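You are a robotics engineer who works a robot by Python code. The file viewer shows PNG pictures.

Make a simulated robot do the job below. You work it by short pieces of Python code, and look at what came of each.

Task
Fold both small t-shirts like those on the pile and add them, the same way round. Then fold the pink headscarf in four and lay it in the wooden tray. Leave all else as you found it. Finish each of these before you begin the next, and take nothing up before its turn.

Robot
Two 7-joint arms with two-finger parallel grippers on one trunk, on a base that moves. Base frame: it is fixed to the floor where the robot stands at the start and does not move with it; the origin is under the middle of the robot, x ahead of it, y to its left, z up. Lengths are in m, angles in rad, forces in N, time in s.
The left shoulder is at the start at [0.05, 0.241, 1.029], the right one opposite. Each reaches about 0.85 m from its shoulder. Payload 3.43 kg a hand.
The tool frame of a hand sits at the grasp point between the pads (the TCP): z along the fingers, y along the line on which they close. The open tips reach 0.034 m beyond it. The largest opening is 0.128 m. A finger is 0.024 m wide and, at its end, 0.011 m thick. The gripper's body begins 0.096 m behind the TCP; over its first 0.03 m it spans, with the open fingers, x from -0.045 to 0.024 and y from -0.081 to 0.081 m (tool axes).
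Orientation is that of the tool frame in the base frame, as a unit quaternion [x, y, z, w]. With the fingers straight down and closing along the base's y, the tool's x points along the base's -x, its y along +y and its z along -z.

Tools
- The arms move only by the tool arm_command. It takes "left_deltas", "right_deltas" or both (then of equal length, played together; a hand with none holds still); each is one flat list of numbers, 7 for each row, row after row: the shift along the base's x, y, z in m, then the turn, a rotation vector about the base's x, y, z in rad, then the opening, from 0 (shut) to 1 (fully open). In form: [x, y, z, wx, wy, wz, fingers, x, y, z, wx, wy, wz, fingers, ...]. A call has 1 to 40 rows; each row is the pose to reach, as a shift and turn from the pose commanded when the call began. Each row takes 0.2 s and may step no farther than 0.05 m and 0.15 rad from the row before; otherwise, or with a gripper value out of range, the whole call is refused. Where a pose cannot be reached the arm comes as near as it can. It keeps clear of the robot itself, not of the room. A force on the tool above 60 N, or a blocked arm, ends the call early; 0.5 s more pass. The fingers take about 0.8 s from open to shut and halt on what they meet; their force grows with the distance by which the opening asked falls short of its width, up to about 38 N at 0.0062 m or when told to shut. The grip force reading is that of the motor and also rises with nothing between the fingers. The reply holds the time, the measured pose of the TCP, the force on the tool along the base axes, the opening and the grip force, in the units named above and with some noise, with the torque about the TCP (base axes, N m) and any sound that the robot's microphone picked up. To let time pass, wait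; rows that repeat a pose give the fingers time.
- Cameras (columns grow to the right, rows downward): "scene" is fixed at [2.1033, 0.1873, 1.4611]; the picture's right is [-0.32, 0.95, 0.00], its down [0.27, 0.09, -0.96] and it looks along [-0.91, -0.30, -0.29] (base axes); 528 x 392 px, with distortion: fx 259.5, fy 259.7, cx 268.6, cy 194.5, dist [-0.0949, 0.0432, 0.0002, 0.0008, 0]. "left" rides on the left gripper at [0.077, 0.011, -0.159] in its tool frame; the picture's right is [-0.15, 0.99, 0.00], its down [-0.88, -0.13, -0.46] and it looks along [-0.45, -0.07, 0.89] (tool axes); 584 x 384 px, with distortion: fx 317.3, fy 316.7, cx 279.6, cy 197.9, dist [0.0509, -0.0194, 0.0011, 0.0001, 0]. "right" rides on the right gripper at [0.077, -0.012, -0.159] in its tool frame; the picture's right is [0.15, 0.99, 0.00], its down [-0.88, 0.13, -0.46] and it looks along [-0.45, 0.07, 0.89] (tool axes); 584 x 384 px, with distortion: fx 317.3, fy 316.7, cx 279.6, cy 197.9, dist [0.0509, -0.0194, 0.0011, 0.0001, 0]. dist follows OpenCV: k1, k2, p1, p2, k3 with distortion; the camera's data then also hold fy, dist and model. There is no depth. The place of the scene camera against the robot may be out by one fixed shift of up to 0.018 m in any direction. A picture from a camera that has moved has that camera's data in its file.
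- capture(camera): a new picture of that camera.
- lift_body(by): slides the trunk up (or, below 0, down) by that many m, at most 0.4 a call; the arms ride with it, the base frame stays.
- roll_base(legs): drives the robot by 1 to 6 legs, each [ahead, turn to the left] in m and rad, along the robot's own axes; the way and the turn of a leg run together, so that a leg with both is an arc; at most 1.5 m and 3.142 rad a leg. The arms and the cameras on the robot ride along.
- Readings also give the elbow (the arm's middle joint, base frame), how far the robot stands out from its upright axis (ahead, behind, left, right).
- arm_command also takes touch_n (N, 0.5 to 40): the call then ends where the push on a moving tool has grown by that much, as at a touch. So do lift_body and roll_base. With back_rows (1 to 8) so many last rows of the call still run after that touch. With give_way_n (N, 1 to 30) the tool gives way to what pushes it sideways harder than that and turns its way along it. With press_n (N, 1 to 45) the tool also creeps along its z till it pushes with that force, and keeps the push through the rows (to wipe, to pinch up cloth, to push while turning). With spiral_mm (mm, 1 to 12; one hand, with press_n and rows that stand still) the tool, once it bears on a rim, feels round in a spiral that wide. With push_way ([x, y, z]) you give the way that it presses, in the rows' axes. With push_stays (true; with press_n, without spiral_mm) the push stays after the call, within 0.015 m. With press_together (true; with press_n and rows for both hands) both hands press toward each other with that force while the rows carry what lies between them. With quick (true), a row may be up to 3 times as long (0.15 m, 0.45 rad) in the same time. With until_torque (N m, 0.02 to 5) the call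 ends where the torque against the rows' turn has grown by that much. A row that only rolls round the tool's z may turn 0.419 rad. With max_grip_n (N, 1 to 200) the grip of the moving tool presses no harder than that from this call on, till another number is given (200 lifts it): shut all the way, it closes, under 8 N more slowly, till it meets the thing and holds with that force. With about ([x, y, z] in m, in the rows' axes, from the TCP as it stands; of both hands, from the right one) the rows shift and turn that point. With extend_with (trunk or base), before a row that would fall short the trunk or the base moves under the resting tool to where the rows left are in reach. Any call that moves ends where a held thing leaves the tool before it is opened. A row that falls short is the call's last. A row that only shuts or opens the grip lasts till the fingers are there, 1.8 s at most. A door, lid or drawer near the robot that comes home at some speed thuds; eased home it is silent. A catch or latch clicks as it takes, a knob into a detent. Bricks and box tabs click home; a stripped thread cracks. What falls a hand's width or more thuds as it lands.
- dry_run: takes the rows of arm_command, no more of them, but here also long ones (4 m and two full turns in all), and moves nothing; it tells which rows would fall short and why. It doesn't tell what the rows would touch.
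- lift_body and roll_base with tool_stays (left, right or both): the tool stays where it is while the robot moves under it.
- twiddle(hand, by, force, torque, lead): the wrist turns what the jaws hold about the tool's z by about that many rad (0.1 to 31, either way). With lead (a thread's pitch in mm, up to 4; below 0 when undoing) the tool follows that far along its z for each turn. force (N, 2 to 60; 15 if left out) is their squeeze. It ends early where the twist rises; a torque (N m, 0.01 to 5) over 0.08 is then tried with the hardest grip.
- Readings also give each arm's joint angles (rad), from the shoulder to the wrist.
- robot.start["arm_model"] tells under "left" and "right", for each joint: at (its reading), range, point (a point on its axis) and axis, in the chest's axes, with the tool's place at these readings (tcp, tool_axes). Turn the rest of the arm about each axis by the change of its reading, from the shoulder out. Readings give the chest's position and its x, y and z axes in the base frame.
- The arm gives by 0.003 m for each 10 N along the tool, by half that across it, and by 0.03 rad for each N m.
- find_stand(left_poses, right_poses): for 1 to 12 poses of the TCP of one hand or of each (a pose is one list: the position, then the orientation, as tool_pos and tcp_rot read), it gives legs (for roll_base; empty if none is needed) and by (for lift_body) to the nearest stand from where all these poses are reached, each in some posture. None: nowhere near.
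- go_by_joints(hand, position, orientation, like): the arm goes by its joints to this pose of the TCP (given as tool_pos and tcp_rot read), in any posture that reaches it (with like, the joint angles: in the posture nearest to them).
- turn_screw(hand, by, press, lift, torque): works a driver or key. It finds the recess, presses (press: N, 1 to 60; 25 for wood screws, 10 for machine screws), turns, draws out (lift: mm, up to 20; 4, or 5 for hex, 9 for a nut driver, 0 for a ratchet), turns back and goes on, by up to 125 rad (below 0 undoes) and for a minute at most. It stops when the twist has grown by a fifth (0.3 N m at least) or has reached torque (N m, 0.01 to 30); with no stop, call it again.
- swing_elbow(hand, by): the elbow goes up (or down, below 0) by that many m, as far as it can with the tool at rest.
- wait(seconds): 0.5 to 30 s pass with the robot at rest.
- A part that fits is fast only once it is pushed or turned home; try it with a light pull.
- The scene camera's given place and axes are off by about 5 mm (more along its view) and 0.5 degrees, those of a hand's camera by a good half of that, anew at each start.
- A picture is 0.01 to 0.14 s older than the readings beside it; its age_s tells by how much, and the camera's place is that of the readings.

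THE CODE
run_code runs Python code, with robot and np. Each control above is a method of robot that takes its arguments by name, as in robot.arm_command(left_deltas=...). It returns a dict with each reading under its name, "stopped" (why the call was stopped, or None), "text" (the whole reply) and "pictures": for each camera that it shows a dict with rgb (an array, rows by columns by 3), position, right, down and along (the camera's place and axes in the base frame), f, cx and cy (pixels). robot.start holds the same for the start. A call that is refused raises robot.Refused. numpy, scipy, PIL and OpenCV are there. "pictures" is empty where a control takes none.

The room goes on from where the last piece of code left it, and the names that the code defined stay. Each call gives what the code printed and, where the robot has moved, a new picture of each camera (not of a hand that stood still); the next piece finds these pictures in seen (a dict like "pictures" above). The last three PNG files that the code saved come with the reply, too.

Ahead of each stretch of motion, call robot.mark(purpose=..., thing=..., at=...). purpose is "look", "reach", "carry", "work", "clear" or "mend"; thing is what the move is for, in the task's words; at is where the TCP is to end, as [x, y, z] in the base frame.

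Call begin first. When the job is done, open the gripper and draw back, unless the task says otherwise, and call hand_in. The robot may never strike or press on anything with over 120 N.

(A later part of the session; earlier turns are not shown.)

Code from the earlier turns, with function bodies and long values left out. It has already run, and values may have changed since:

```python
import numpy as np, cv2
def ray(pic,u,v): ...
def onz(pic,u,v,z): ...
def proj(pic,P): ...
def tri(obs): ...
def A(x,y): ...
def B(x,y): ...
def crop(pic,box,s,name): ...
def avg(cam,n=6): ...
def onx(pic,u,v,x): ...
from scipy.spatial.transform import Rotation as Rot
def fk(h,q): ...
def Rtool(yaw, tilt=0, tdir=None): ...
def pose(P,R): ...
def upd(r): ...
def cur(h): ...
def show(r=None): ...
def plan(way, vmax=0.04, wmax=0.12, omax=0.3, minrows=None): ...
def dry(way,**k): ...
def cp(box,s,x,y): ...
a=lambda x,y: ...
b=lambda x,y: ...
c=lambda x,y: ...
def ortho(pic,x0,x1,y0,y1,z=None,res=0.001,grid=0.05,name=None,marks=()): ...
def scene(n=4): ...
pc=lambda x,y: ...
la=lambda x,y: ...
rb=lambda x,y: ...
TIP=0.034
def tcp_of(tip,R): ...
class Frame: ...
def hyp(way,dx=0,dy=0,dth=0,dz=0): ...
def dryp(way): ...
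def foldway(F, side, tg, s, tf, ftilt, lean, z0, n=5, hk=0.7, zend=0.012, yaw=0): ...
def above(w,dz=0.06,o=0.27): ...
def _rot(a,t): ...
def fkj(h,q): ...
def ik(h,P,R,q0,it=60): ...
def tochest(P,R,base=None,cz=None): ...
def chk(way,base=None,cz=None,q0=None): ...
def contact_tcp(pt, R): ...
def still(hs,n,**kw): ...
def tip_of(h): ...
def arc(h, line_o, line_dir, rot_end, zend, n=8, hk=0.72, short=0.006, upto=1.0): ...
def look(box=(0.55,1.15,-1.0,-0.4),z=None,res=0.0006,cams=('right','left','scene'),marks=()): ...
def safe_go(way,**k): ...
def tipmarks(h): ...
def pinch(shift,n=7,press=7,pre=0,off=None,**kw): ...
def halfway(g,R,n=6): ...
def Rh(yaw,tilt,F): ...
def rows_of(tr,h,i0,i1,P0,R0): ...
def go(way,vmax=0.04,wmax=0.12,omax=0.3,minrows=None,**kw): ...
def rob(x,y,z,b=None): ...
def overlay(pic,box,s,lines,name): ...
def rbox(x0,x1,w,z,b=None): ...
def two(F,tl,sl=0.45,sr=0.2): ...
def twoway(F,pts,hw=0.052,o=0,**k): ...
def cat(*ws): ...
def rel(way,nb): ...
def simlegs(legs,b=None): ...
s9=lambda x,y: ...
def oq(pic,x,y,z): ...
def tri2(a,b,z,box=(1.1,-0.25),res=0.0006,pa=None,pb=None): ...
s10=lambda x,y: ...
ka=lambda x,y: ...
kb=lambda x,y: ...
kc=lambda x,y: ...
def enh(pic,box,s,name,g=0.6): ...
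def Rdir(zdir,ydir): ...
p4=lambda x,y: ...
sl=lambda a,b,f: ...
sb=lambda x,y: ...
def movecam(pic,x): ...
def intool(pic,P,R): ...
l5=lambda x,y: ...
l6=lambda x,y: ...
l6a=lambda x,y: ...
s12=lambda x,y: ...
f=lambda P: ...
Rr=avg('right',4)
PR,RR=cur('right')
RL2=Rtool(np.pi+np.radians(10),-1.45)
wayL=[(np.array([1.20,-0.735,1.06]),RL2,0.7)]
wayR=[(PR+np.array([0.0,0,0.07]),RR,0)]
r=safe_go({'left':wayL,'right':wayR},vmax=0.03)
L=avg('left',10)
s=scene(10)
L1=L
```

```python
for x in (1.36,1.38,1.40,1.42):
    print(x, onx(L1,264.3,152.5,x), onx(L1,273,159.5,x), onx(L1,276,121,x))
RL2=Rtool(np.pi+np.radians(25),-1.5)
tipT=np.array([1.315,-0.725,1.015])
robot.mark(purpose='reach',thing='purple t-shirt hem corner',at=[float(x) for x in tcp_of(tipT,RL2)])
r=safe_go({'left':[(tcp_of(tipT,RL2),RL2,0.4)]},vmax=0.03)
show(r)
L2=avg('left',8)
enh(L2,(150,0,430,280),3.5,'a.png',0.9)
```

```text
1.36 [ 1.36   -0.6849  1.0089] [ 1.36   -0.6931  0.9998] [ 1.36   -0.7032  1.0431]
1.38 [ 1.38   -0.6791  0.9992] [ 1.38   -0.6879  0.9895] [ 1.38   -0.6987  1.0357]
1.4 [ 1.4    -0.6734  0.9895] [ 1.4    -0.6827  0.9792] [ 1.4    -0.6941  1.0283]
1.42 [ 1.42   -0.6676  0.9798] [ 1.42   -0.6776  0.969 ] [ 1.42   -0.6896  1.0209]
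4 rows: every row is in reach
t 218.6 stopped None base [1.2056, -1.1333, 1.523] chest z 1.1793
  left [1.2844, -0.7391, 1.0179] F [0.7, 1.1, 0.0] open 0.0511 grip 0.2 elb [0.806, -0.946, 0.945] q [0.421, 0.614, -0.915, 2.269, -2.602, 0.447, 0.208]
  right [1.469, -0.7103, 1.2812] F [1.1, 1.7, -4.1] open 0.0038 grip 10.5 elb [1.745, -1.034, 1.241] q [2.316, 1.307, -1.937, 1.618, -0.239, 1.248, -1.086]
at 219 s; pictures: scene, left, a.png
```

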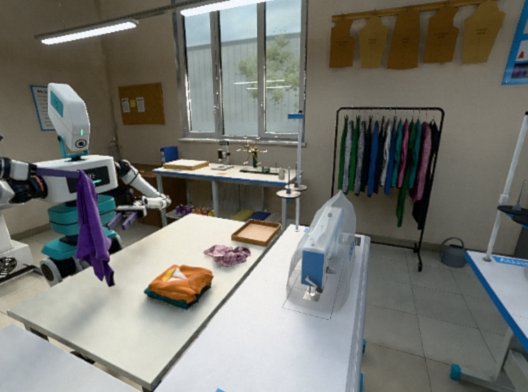

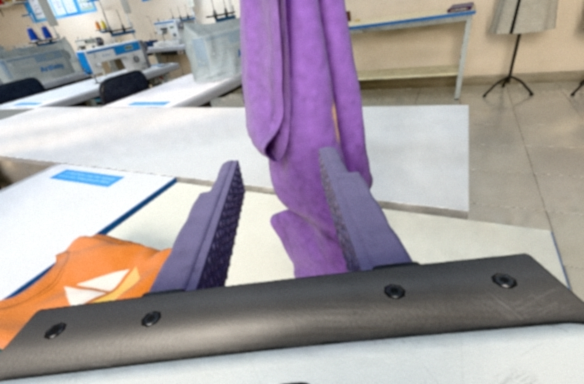

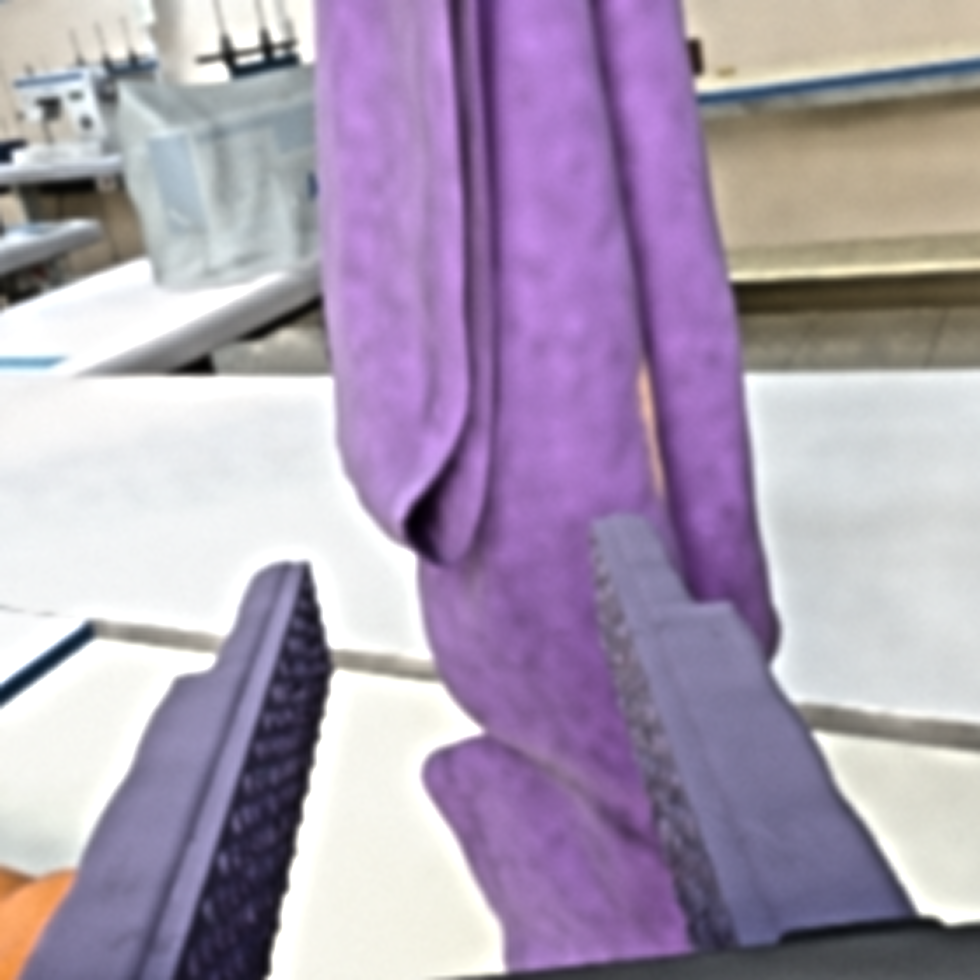

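```python
def c2(x,y): return (150+x/3.5,y/3.5)
def c1(x,y): return (210+x/7,60+y/7)
print('near layer kink',tri([(L1,*c1(378,648)),(L2,*c2(400,525))]))
print('corner bottom',tri([(L1,*c1(440,700)),(L2,*c2(443,563))]))
print('near hem kink',tri([(L1,*c1(462,430)),(L2,*c2(468,410))]))
print('fold',tri([(L1,*c1(153,530)),(L2,*c2(338,450))]))
print('gap top',tri([(L1,*c1(710,385)),(L2,*c2(642,370))]))
print('armpit',tri([(L1,130+487/3.3,652/3.3),(L2,*c2(485,735))]))
print('sleeve',tri([(L1,130+432/3.3,688/3.3),(L2,*c2(423,772))]))
print('right bulge',tri([(L1,*c1(900,760)),(L2,*c2(779,635))]))
enh(L2,(230,70,330,180),9,'a.png',0.9)
```

```text
near layer kink (array([ 1.3789, -0.679 ,  0.9993]), [array([0. , 0.3]), array([ 0. , -0.4])])
corner bottom (array([ 1.3845, -0.6865,  0.9862]), [array([0. , 0.2]), array([ 0. , -0.3])])
near hem kink (array([ 1.3978, -0.694 ,  1.0255]), [array([-0. ,  2.6]), array([ 0.4, -3.5])])
fold (array([ 1.4577, -0.6143,  0.9893]), [array([0. , 0.9]), array([ 0.1, -1.2])])
gap top (array([ 1.4136, -0.7337,  1.0268]), [array([0., 0.]), array([ 0.1, -0.1])])
armpit (array([ 1.4109, -0.677 ,  0.913 ]), [array([0.2, 0.7]), array([-0.1, -0.9])])
sleeve (array([ 1.4175, -0.6475,  0.8894]), [array([0.4, 1. ]), array([-0.2, -1.3])])
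right bulge (array([ 1.449 , -0.7607,  0.9345]), [array([-0. , -0.3]), array([0. , 0.3])])
at 219 s; pictures: a.png
```

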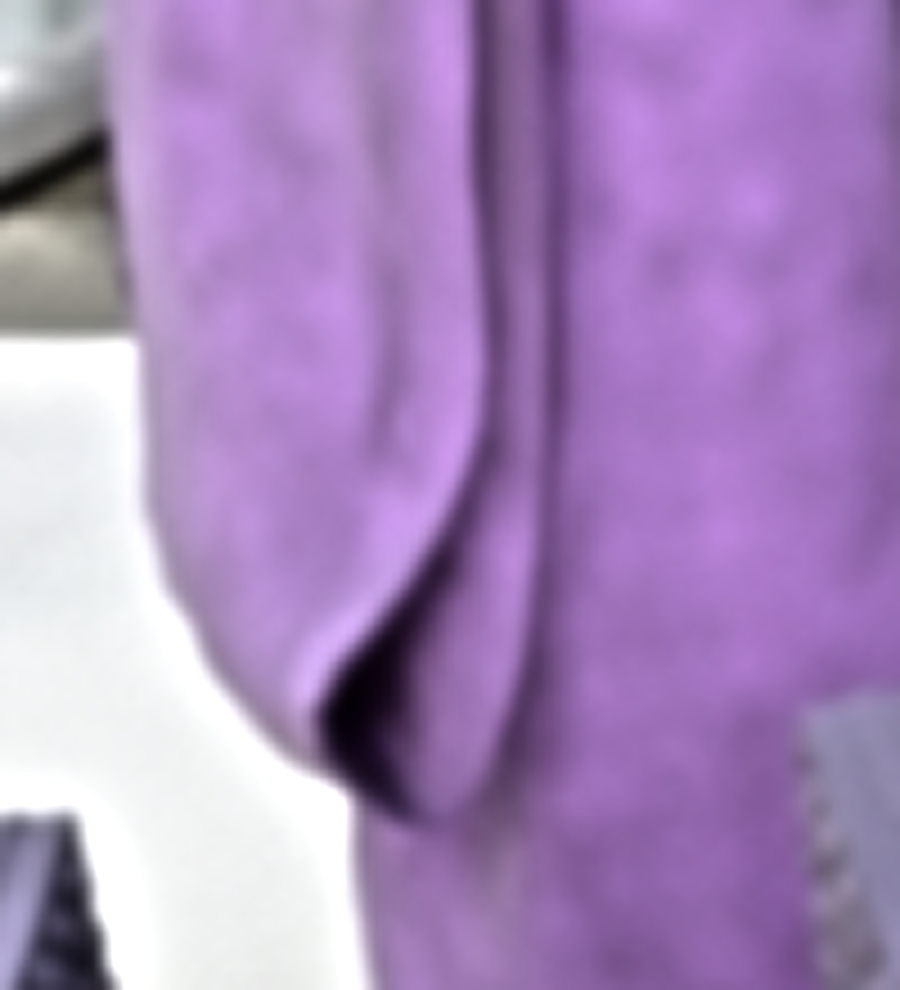

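```python
PR,RR=cur('right'); tR=tip_of('right')
RR2=Rot.from_euler('z',np.radians(-35))*RR
RL2=Rtool(np.pi+np.radians(27),-1.5)
tipT=np.array([1.352,-0.682,1.006])
robot.mark(purpose='reach',thing='purple t-shirt hem corner',at=[float(x) for x in tcp_of(tipT,RL2)])
r=safe_go({'left':[(tcp_of(tipT,RL2),RL2,0.34)],'right':[(tcp_of(tR,RR2),RR2,0)]},vmax=0.03,wmax=0.07)
show(r)
import time; time.sleep(1.0)
L3=avg('left',8)
enh(L3,(150,0,430,280),3.5,'a.png',0.9)
s=scene(8); enh(s,(30,150,190,310),6,'c.png',0.6)
```

```text
9 rows: every row is in reach
t 221.0 stopped None base [1.2056, -1.1333, 1.523] chest z 1.1786
  left [1.3212, -0.6976, 1.0084] F [1.2, 0.8, -0.6] open 0.0451 grip 0.0 elb [0.855, -0.928, 0.927] q [0.464, 0.438, -0.911, 2.082, -2.588, 0.457, 0.126]
  right [1.4597, -0.7281, 1.2814] F [-1.8, 0.7, -3.4] open 0.0038 grip 10.4 elb [1.758, -1.102, 1.184] q [2.503, 1.6, -1.827, 2.199, -1.044, 0.829, -0.094]
at 223 s; pictures: scene, right, left, a.png, c.png
```

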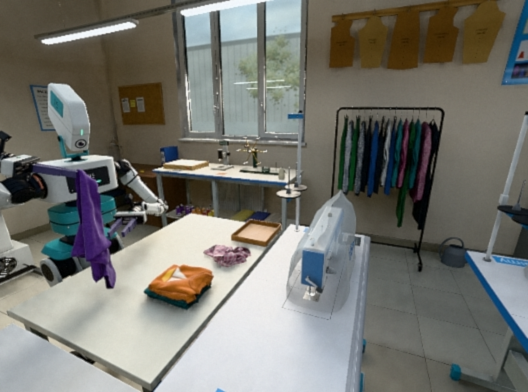

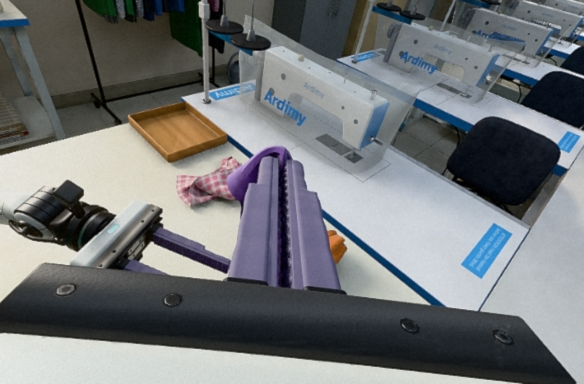

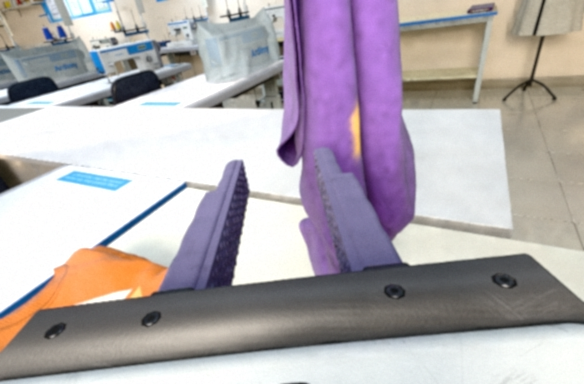

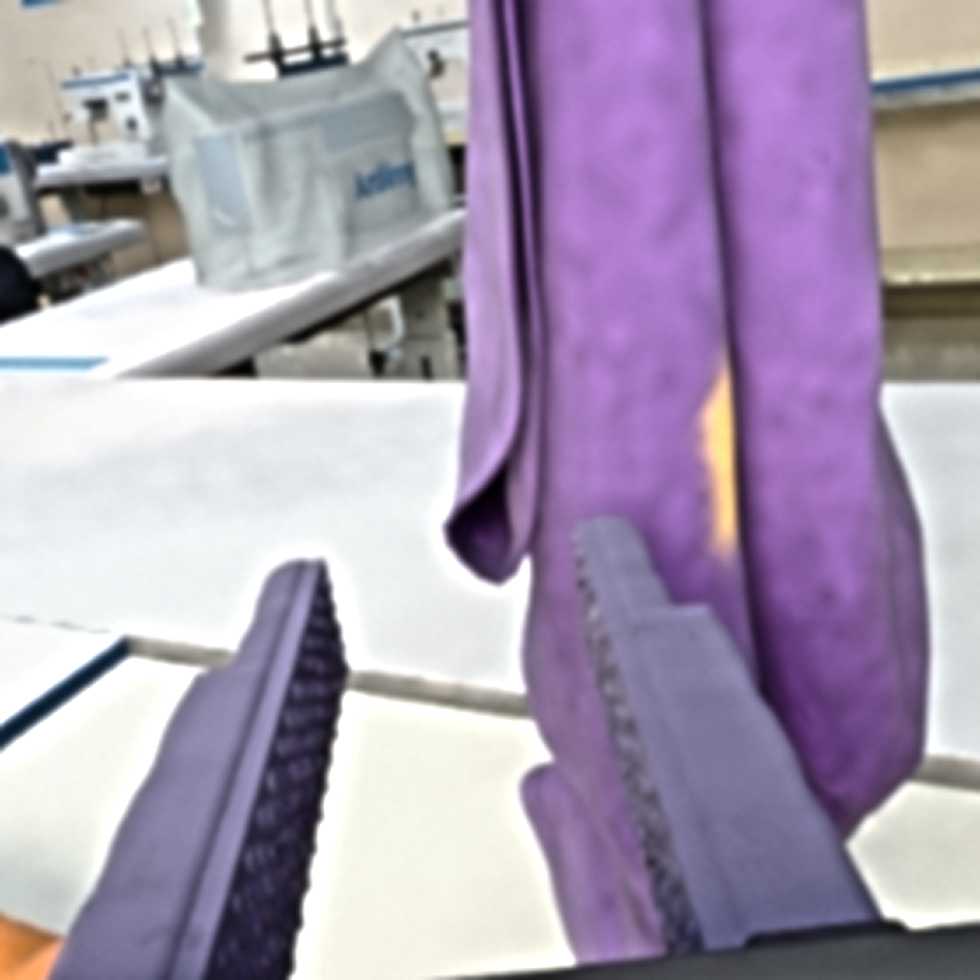

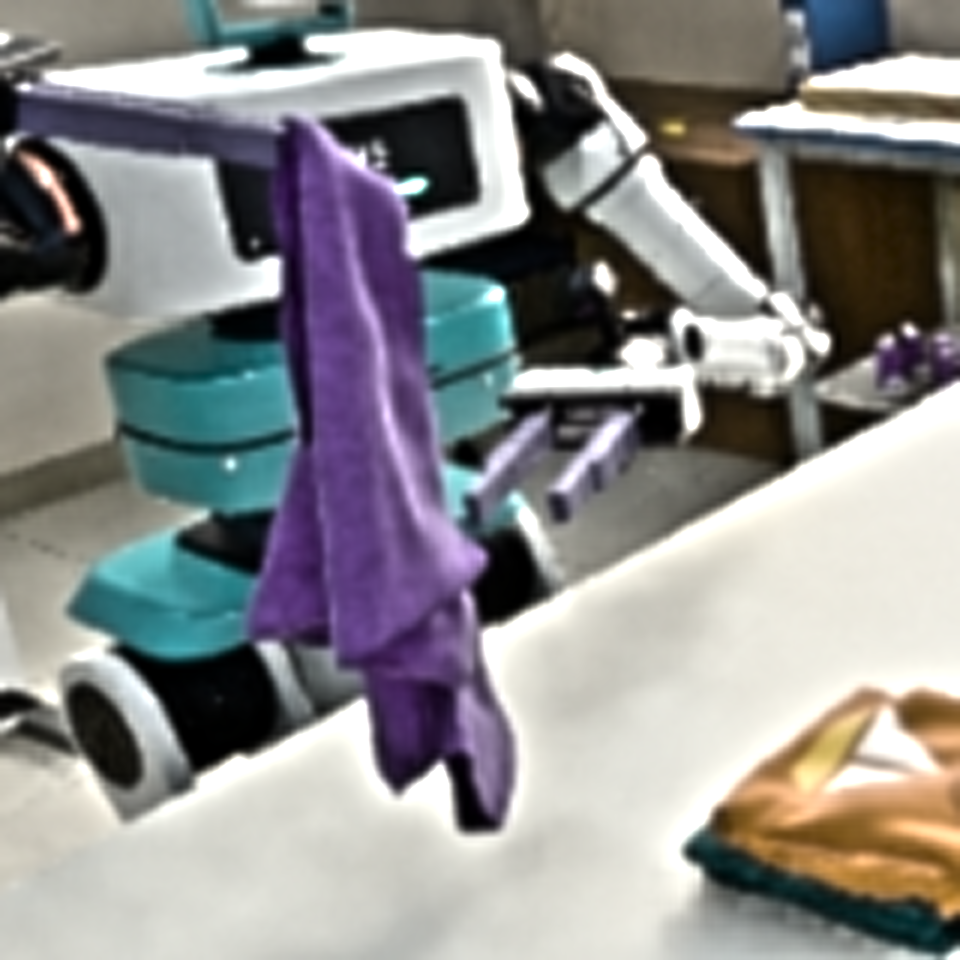

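```python
def c3(x,y): return (150+x/3.5,y/3.5)
tR=tip_of('right'); Rz=Rot.from_euler('z',np.radians(-35))
for nm,p,px in [('kink',[1.3789,-0.679,0.9993],(445,527)),('bot',[1.3845,-0.6865,0.9862],(500,582)),('hemk',[1.392,-0.695,1.03],(520,420)),('sleeve',[1.4175,-0.6475,0.8894],(521,788)),('print',[1.4136,-0.7337,1.0268],(722,360))]:
    q=tR+Rz.apply(np.array(p)-tR)
    print(nm,q.round(4),proj(L3,q),np.round(c3(*px),1), onz(L3,*c3(*px),q[2]))
print(tri([(L3,*c3(445,527)),(s,30+487/6,150+560/6)]))
enh(L3,(255,80,345,190),9,'a.png',0.9)
print(tip_of('left'))
```

```text
kink [ 1.404  -0.6501  0.9993] [[273.6691 146.3942]] [277.1 150.6] [ 1.3964 -0.6572  0.9993]
bot [ 1.4043 -0.6594  0.9862] [[285.9254 161.2736]] [292.9 166.3] [ 1.3964 -0.6694  0.9862]
hemk [ 1.4055 -0.6707  1.03  ] [[292.5389 109.0995]] [298.6 120. ] [ 1.3816 -0.686   1.03  ]
sleeve [ 1.4537 -0.6464  0.8894] [[305.0571 219.1676]] [298.9 225.1] [ 1.4413 -0.644   0.8894]
print [ 1.401  -0.7148  1.0268] [[348.4883 115.3708]] [356.3 102.9] [ 1.43   -0.7126  1.0268]
(array([ 1.4083, -0.6505,  0.9938]), [array([ 0.2, -0.2]), array([0., 0.])])
[ 1.3515 -0.6824  1.006 ]
at 223 s; pictures: a.png
```

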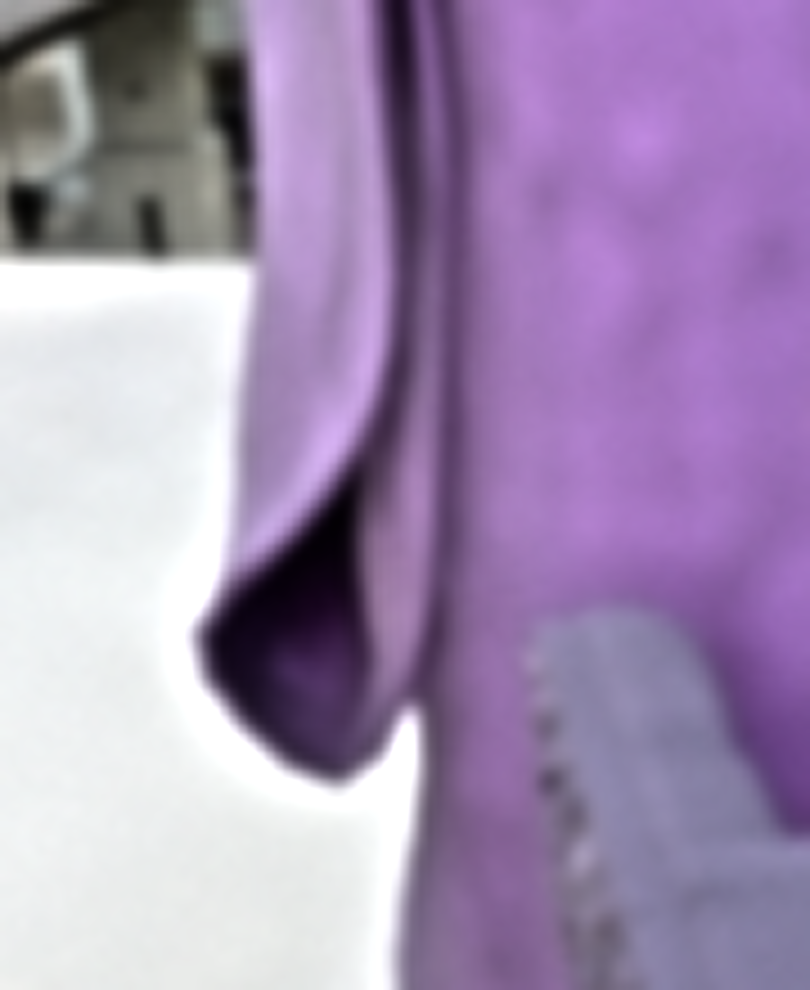

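```python
hd=np.radians(27); d=np.array([np.cos(hd),np.sin(hd),0]); n=np.array([np.sin(hd),-np.cos(hd),0])
PL,RL=cur('left')
tg=PL+d*0.080-n*0.0035+np.array([0,0,-0.002])
robot.mark(purpose='reach',thing='purple t-shirt hem corner',at=[float(x) for x in tg])
r=safe_go({'left':[(PL+d*0.04-n*0.0035+np.array([0,0,-0.002]),RL,0.34),(tg,RL,0.34)]},vmax=0.016)
show(r)
L4=avg('left',6)
enh(L4,(170,20,410,260),4,'a.png',0.9)
s=scene(8); enh(s,(65,200,130,295),10,'c.png',0.6)
```

```text
6 rows: every row is in reach
t 224.4 stopped None base [1.2056, -1.1333, 1.523] chest z 1.1786
  left [1.392, -0.6583, 1.0067] F [2.1, 0.4, 1.1] open 0.0451 grip 0.1 elb [0.928, -0.894, 0.9281] q [0.578, 0.202, -0.955, 1.812, -2.597, 0.447, 0.079]
  right [1.4593, -0.7279, 1.281] F [-1.9, 1.7, -4.1] open 0.0038 grip 9.8 elb [1.758, -1.102, 1.184] q [2.503, 1.6, -1.826, 2.204, -1.056, 0.829, -0.079]
at 225 s; pictures: scene, left, a.png, c.png
```

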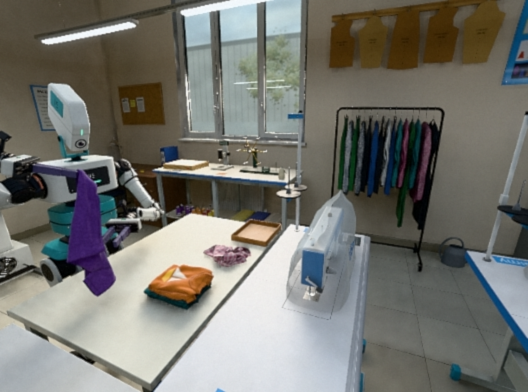

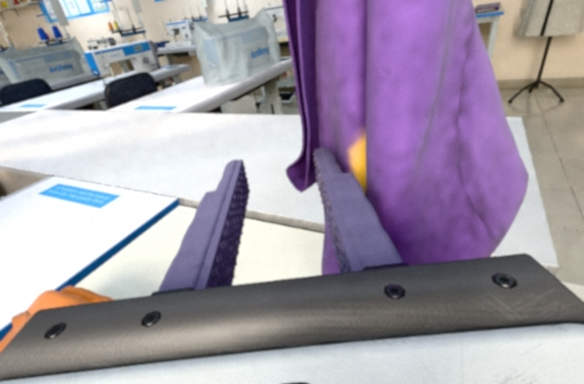

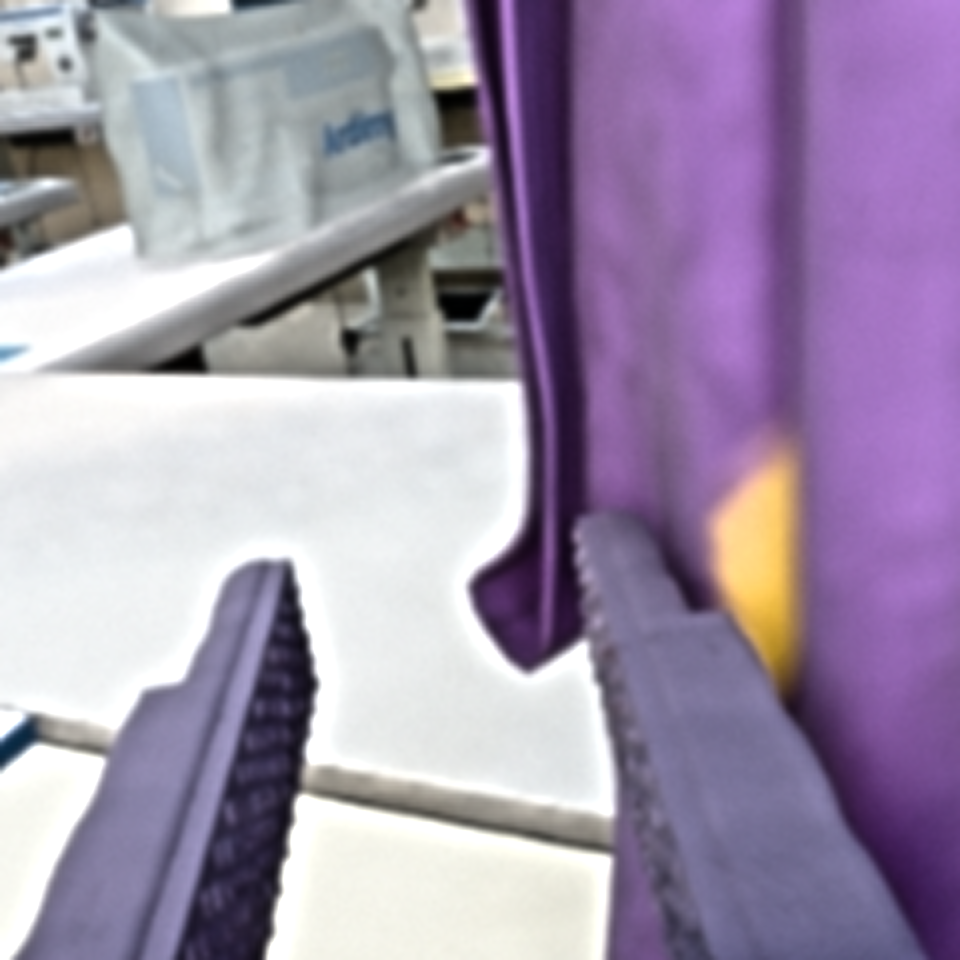

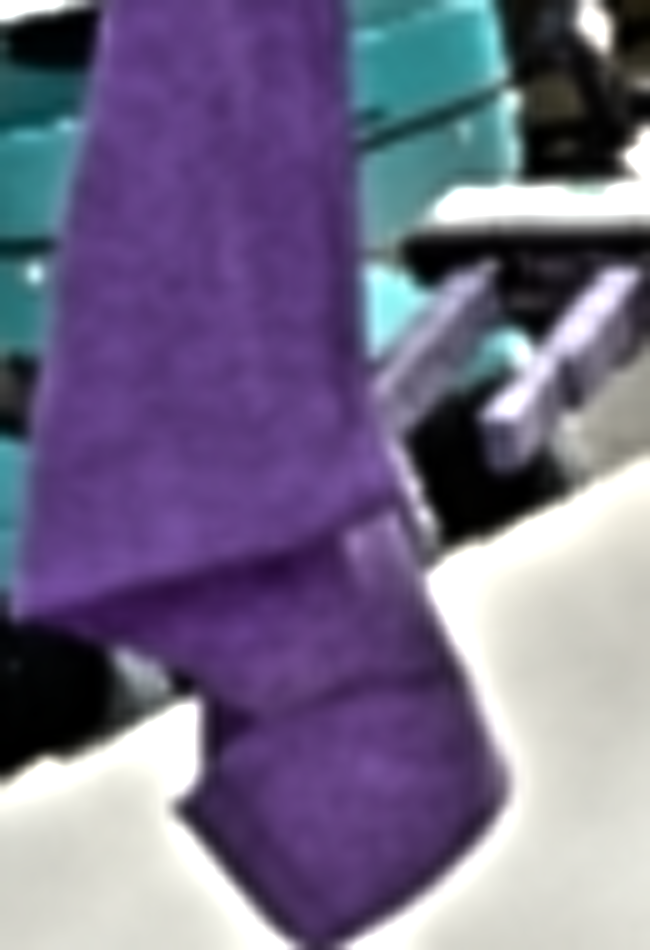

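```python
L4=avg('left',6); s=scene(8)
def c4(x,y): return (170+x/4,20+y/4)
tl=tip_of('left')
for z in (0.996,0.99,0.982):
    for nm,px in (('kink',(470,585)),('bot',(528,670))):
        p=onz(L4,*c4(*px),z); print(nm,z,p,'d',round((p-tl)@d,4),'n',round((p-tl)@n,4),proj(s,p))
enh(L4,(255,100,345,210),9,'a.png',0.9)
enh(s,(85,225,125,270),20,'c.png',0.6)
print(tl, proj(s,tl+n*0.028),proj(s,tl-n*0.028))
```

```text
kink 0.996 [ 1.4435 -0.6375  0.996 ] d 0.0214 n 0.0046 [[105.514  247.4702]]
bot 0.996 [ 1.4169 -0.66    0.996 ] d -0.0124 n 0.0126 [[107.4666 243.3834]]
kink 0.99 [ 1.4546 -0.6314  0.99  ] d 0.0341 n 0.0043 [[104.3285 250.5492]]
bot 0.99 [ 1.4265 -0.6553  0.99  ] d -0.0018 n 0.0128 [[106.454  246.0771]]
kink 0.982 [ 1.4695 -0.6234  0.982 ] d 0.051 n 0.0039 [[102.7109 254.755 ]]
bot 0.982 [ 1.4392 -0.6491  0.982 ] d 0.0123 n 0.013 [[105.0798 249.7374]]
[ 1.4223 -0.6431  1.0043] [[101.4515 243.0947]] [[116.3834 242.4425]]
at 226 s; pictures: a.png, c.png
```

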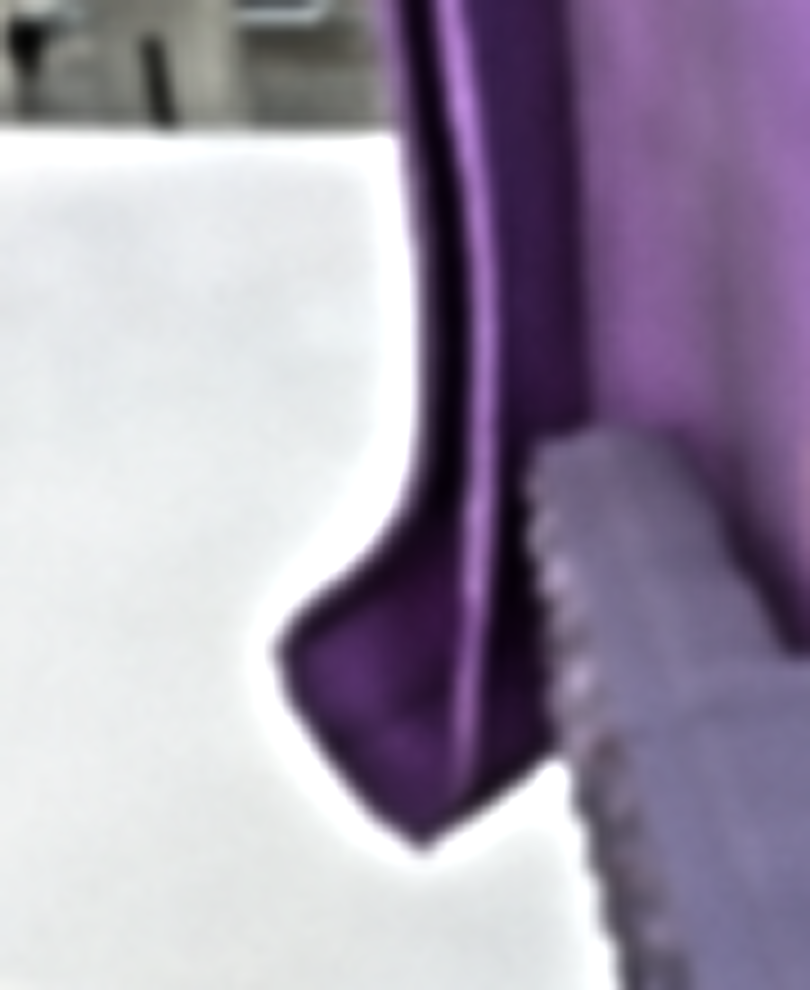

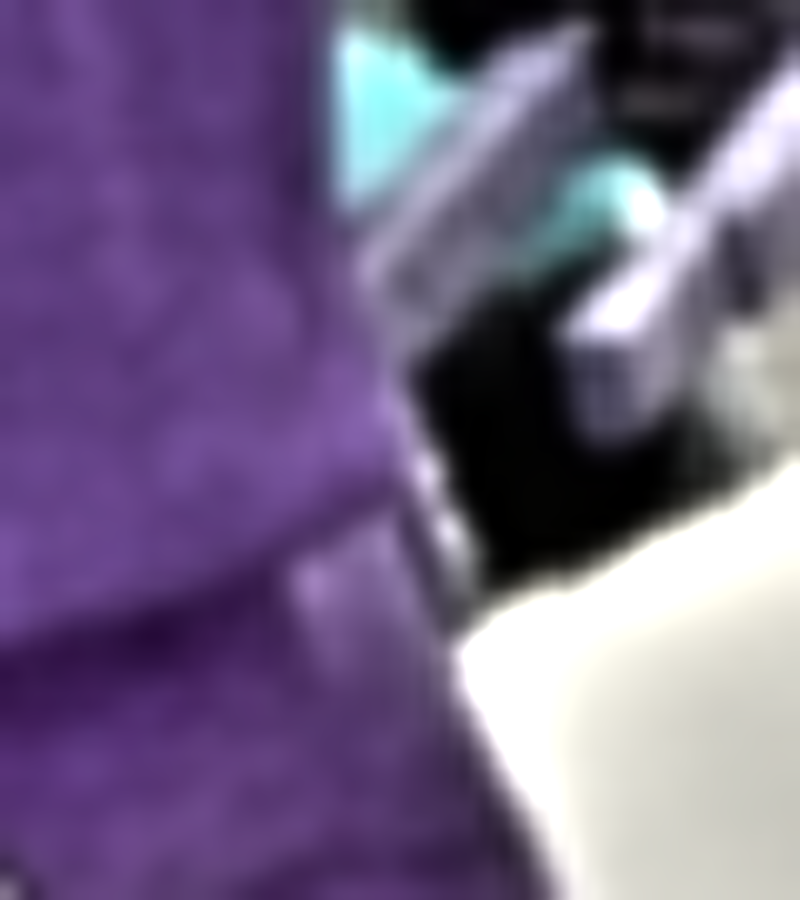

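```python
PL,RL=cur('left'); PR,RR=cur('right'); tR=tip_of('right')
RR2=Rot.from_euler('z',np.radians(38))*RR
tg=PL-n*0.004+np.array([0,0,-0.002])
robot.mark(purpose='reach',thing='purple t-shirt hem corner',at=[float(x) for x in tg])
r=safe_go({'left':[(tg,RL,0.34)],'right':[(tcp_of(tR,RR2),RR2,0)]},vmax=0.016,wmax=0.09)
show(r)
time.sleep(0.7)
L4=avg('left',6)
enh(L4,(200,60,380,240),5,'a.png',0.9)
s=scene(8); enh(s,(65,200,130,295),10,'c.png',0.6)
```

```text
8 rows: every row is in reach
t 228.2 stopped None base [1.2056, -1.1333, 1.523] chest z 1.1791
  left [1.3892, -0.6548, 1.0042] F [1.3, -0.3, 1.9] open 0.0451 grip 0.0 elb [0.924, -0.892, 0.93] q [0.583, 0.215, -0.958, 1.801, -2.581, 0.433, 0.072]
  right [1.4692, -0.7088, 1.2815] F [-0.6, -0.6, -4.9] open 0.0035 grip 9.4 elb [1.741, -1.025, 1.25] q [2.33, 1.262, -1.99, 1.56, -0.178, 1.302, -1.152]
at 229 s; pictures: scene, right, left, a.png, c.png
```

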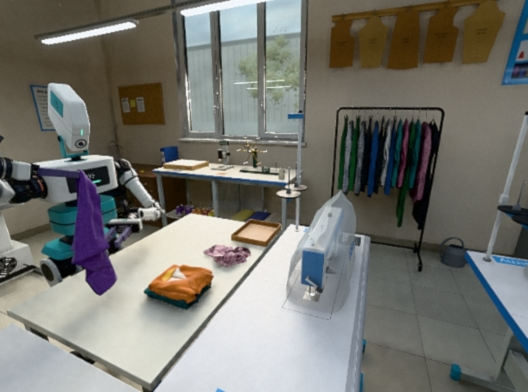

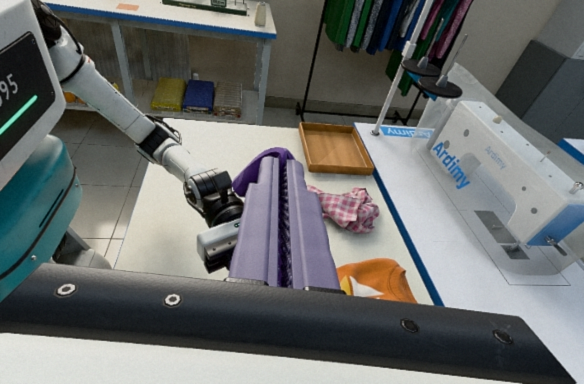

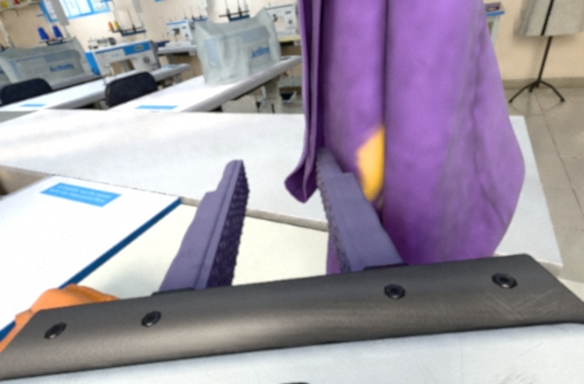

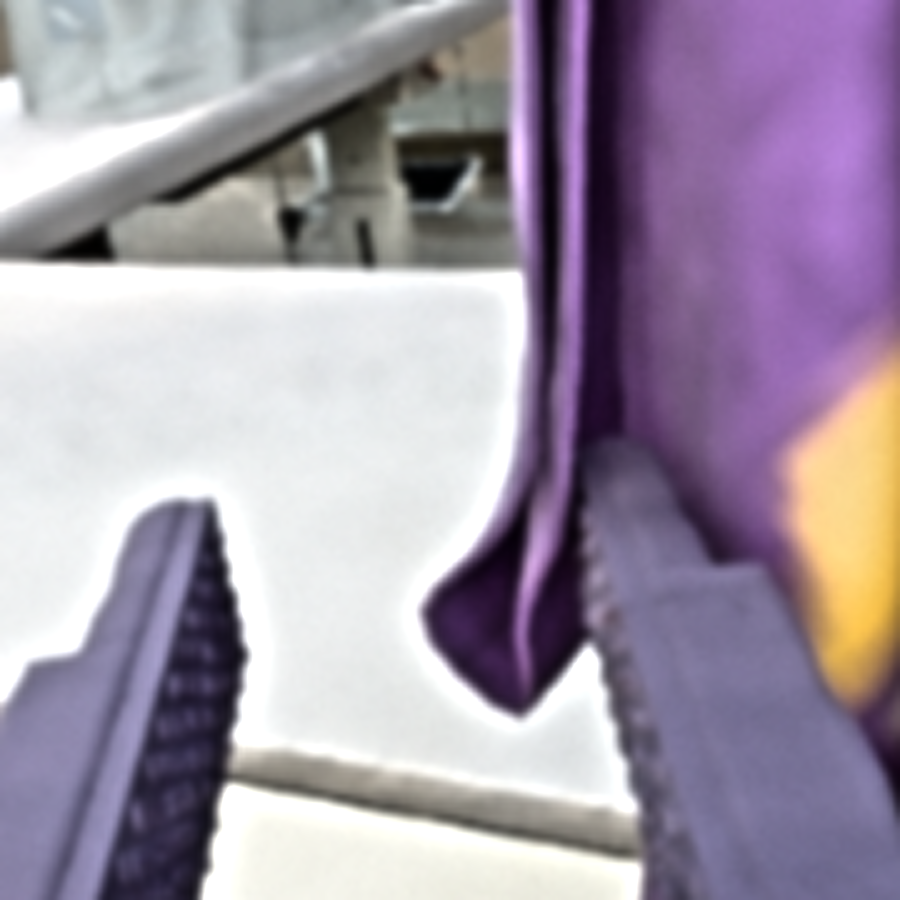

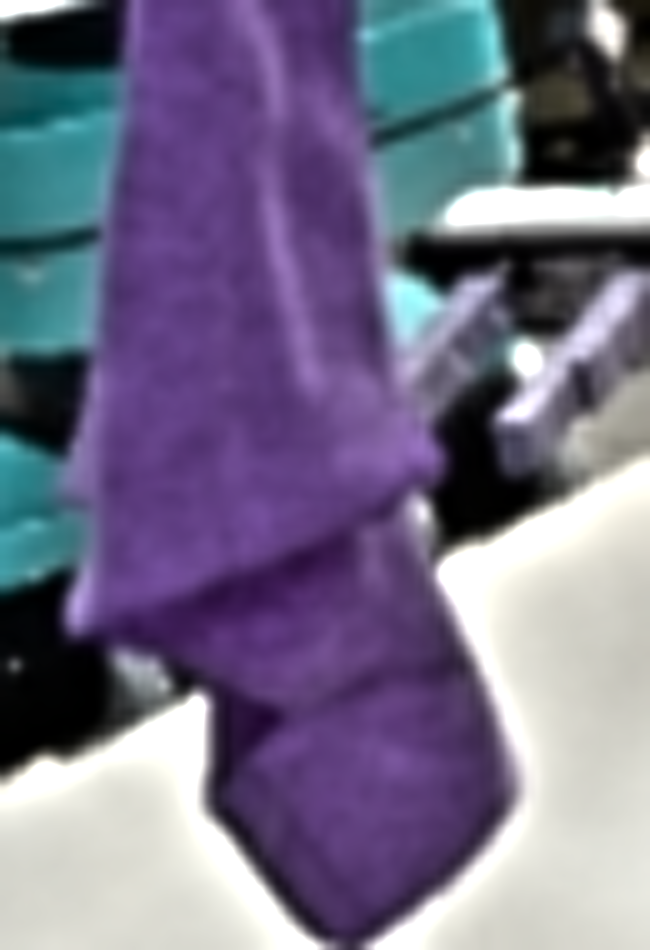

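```python
def c5(x,y): return (200+x/5,60+y/5)
tl=tip_of('left')
for nm,px,zs in (('kink',(422,615),(0.999,0.996,0.993)),('bot',(521,716),(0.986,0.982,0.979))):
    for z in zs:
        p=onz(L4,*c5(*px),z); print(nm,z,p,'d',round((p-tl)@d,4),'n',round((p-tl)@n,4),proj(s,p))
p,e=tri([(L4,*c5(422,615)),(s,109.2,246.5)]); print(p,e,(p-tl)@d,(p-tl)@n)
print(tl,proj(s,tl-n*0.028))
```

```text
kink 0.999 [ 1.4097 -0.6471  0.999 ] d -0.0122 n 0.0023 [[111.2736 242.434 ]]
kink 0.996 [ 1.4145 -0.6444  0.996 ] d -0.0066 n 0.002 [[110.8411 243.8004]]
kink 0.993 [ 1.4194 -0.6416  0.993 ] d -0.001 n 0.0018 [[110.4052 245.1784]]
bot 0.986 [ 1.4093 -0.6593  0.986 ] d -0.0181 n 0.0129 [[109.7794 244.8754]]
bot 0.982 [ 1.4149 -0.6566  0.982 ] d -0.0118 n 0.0131 [[109.2148 246.5652]]
bot 0.979 [ 1.4192 -0.6545  0.979 ] d -0.007 n 0.0131 [[108.7882 247.8428]]
[ 1.4254 -0.6396  0.9904] [array([ 1.5, -1.1]), array([0.4, 0.1])] 0.005191963434197643 0.0026847552240152105
[ 1.4195 -0.6396  1.0018] [[117.767  242.8741]]
at 229 s; pictures: none, as the robot has not moved
```

```python
PL,RL=cur('left'); PR,RR=cur('right'); tR=tip_of('right')
RR2=Rot.from_euler('z',np.radians(32))*RR
tg=PL+d*0.006-n*0.002+np.array([0,0,-0.004])
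r=safe_go({'left':[(tg,RL,0.34)],'right':[(tcp_of(tR,RR2),RR2,0)]},vmax=0.016,wmax=0.09)
show(r)
time.sleep(0.7)
L4=avg('left',6)
enh(L4,(200,60,380,240),5,'a.png',0.9)
s=scene(8); enh(s,(65,200,130,295),10,'c.png',0.6)
```

```text
7 rows: every row is in reach
t 230.6 stopped None base [1.2056, -1.1333, 1.523] chest z 1.1786
  left [1.3935, -0.6501, 1.0006] F [1.4, 1.7, -0.1] open 0.0451 grip 0.0 elb [0.927, -0.888, 0.932] q [0.6, 0.208, -0.974, 1.772, -2.58, 0.412, 0.079]
  right [1.4678, -0.6911, 1.2813] F [0.7, -1.2, -4.5] open 0.0035 grip 9.3 elb [1.662, -0.894, 1.277] q [2.028, 0.778, -1.883, 0.869, 0.024, 1.997, -1.456]
at 232 s; pictures: scene, right, left, a.png, c.png
```

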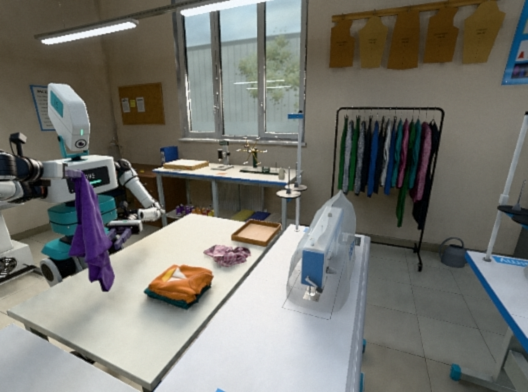

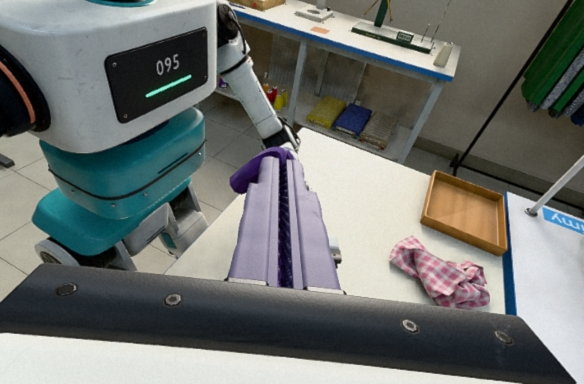

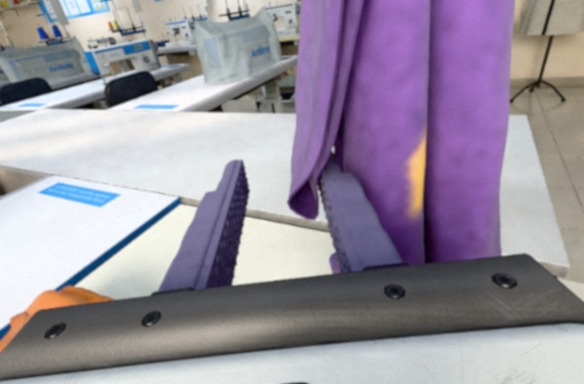

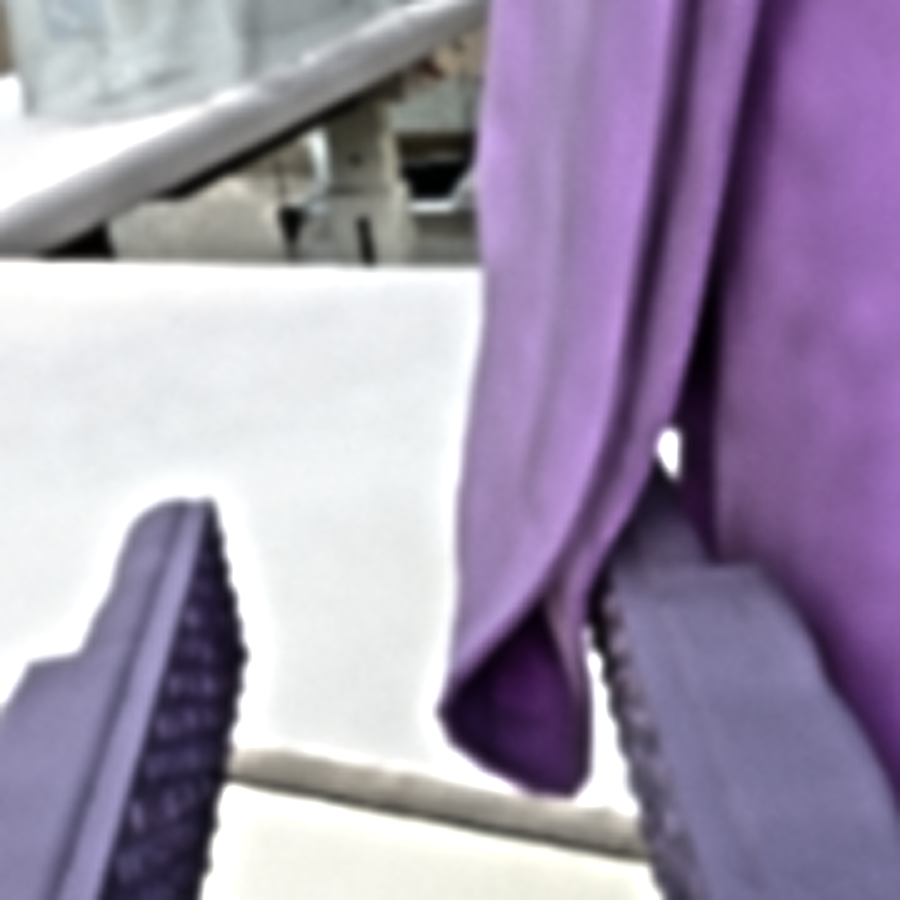

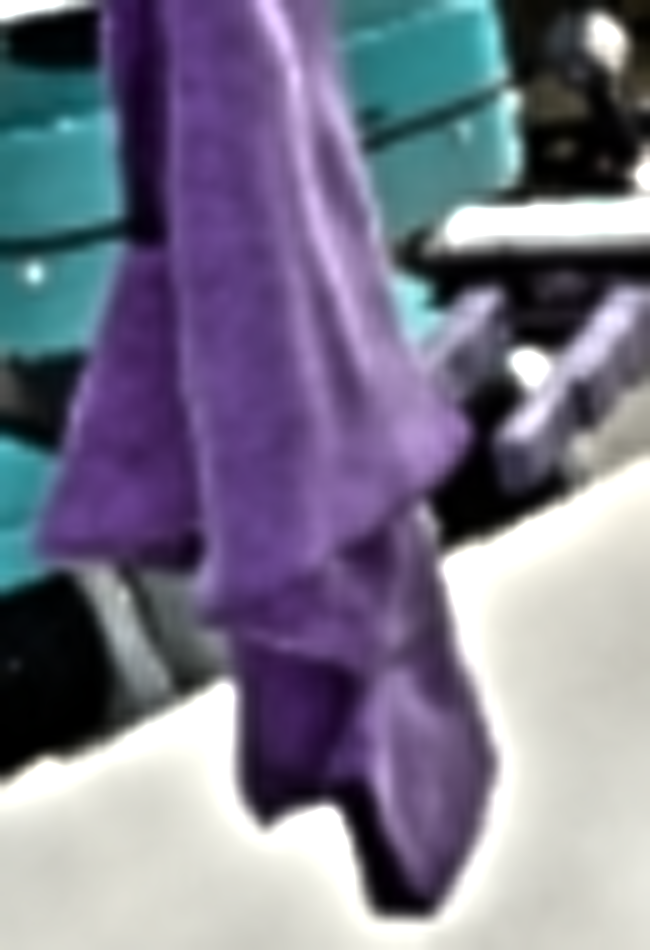

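```python
PL,RL=cur('left')
robot.mark(purpose='reach',thing='purple t-shirt hem corner',at=[float(x) for x in PL+n*0.016])
r=go({'left':[(PL+n*0.016,RL,0.0),(PL+n*0.016,RL,0.0)]},omax=0.07,minrows=[5,3])
show(r)
L4=avg('left',6)
enh(L4,(200,60,380,240),5,'a.png',0.9)
```

```text
t 234.1 stopped None base [1.2056, -1.1333, 1.523] chest z 1.1786
  left [1.4012, -0.6643, 1.0001] F [1.5, 0.9, -0.2] open 0.0028 grip 38.4 elb [0.936, -0.899, 0.923] q [0.553, 0.175, -0.962, 1.799, -2.639, 0.445, 0.077]
  right [1.4676, -0.6908, 1.2812] F [0.6, -1.3, -4.7] open 0.0035 grip 8.8 elb [1.662, -0.895, 1.277] q [2.03, 0.78, -1.885, 0.871, 0.024, 1.993, -1.456]
at 234 s; pictures: scene, left, a.png
```

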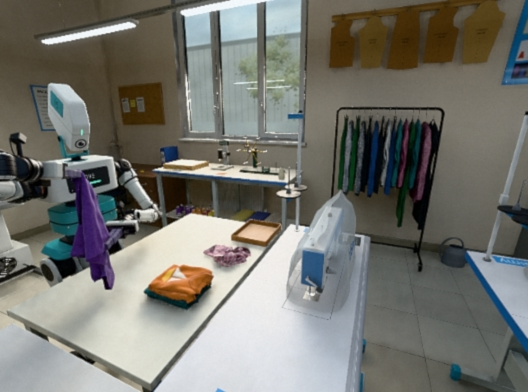

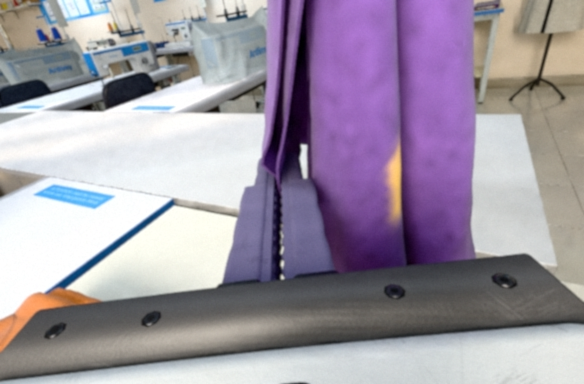

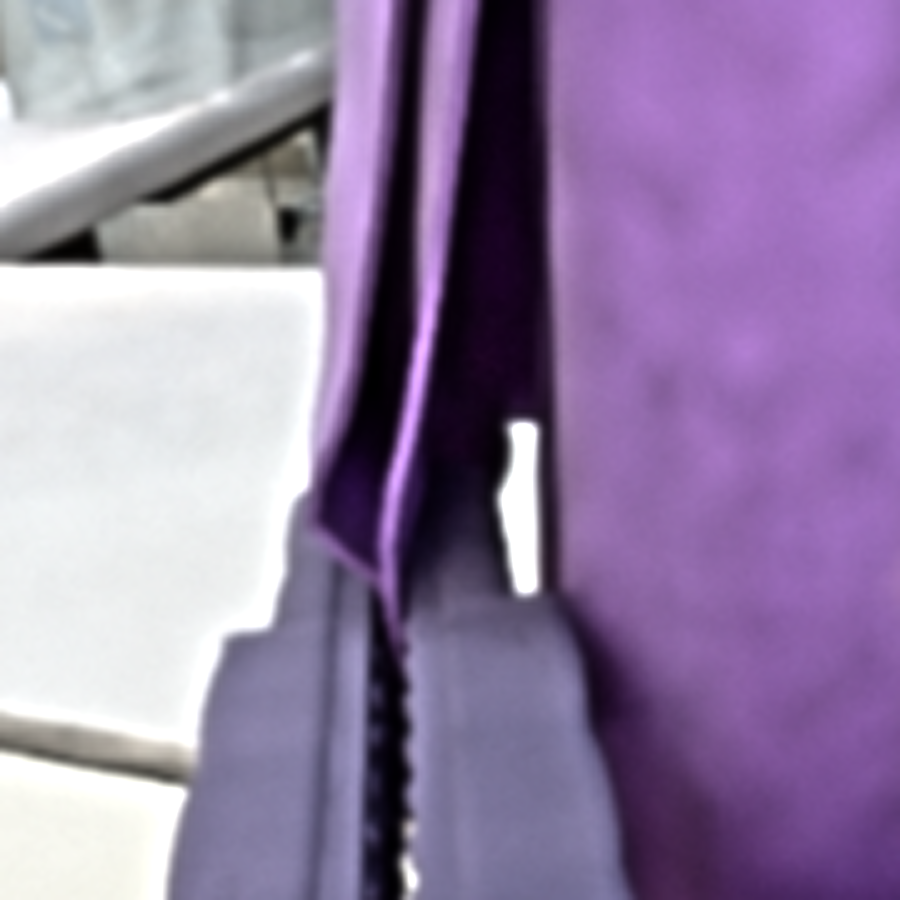

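```python
tl=tip_of('left'); tR=tip_of('right')
RLa=Rtool(np.pi+np.radians(22),-1.25); RLb=Rtool(np.pi+np.radians(8),-0.85)
RRa=Rtool(np.radians(8),-1.3); RRb=Rtool(np.radians(-5),-1.2)
way={'left':[(tcp_of([1.25,-0.67,1.09],RLa),RLa,0),(tcp_of([1.08,-0.71,1.24],RLb),RLb,0)],
     'right':[(tcp_of([1.41,-0.705,1.27],RRa),RRa,0),(tcp_of([1.35,-0.71,1.24],RRb),RRb,0)]}
tr=plan(way,vmax=0.025)
tp=lambda h:tr[h][0]+TIP*tr[h][1].apply([0,0,1])
print(np.linalg.norm(tp('left')-tp('right'),axis=1).round(3), np.linalg.norm(tl-tR))
robot.mark(purpose='work',thing='purple t-shirt',at=[float(x) for x in way['left'][-1][0]])
r=safe_go(way,vmax=0.025)
show(r)
s=scene(8); enh(s,(30,150,190,310),6,'c.png',0.6)
```

```text
[0.272 0.265 0.259 0.254 0.25  0.247 0.245 0.244 0.243 0.243 0.243 0.244 0.246 0.248 0.252 0.257 0.263 0.27 ] 0.2795331301258401
18 rows: every row is in reach
t 238.4 stopped None base [1.2056, -1.1333, 1.523] chest z 1.1793
  left [1.0548, -0.7145, 1.2622] F [1.3, 0.9, -0.3] open 0.0028 grip 38.1 elb [0.741, -0.859, 1.177] q [1.478, 0.895, -0.574, 1.768, -1.07, 1.677, -0.271]
  right [1.3809, -0.7134, 1.2526] F [-0.7, -1.1, -4.7] open 0.0035 grip 8.8 elb [1.727, -0.997, 1.271] q [2.313, 1.141, -2.007, 1.733, -0.201, 1.112, -1.134]
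at 239 s; pictures: scene, right, left, c.png
```

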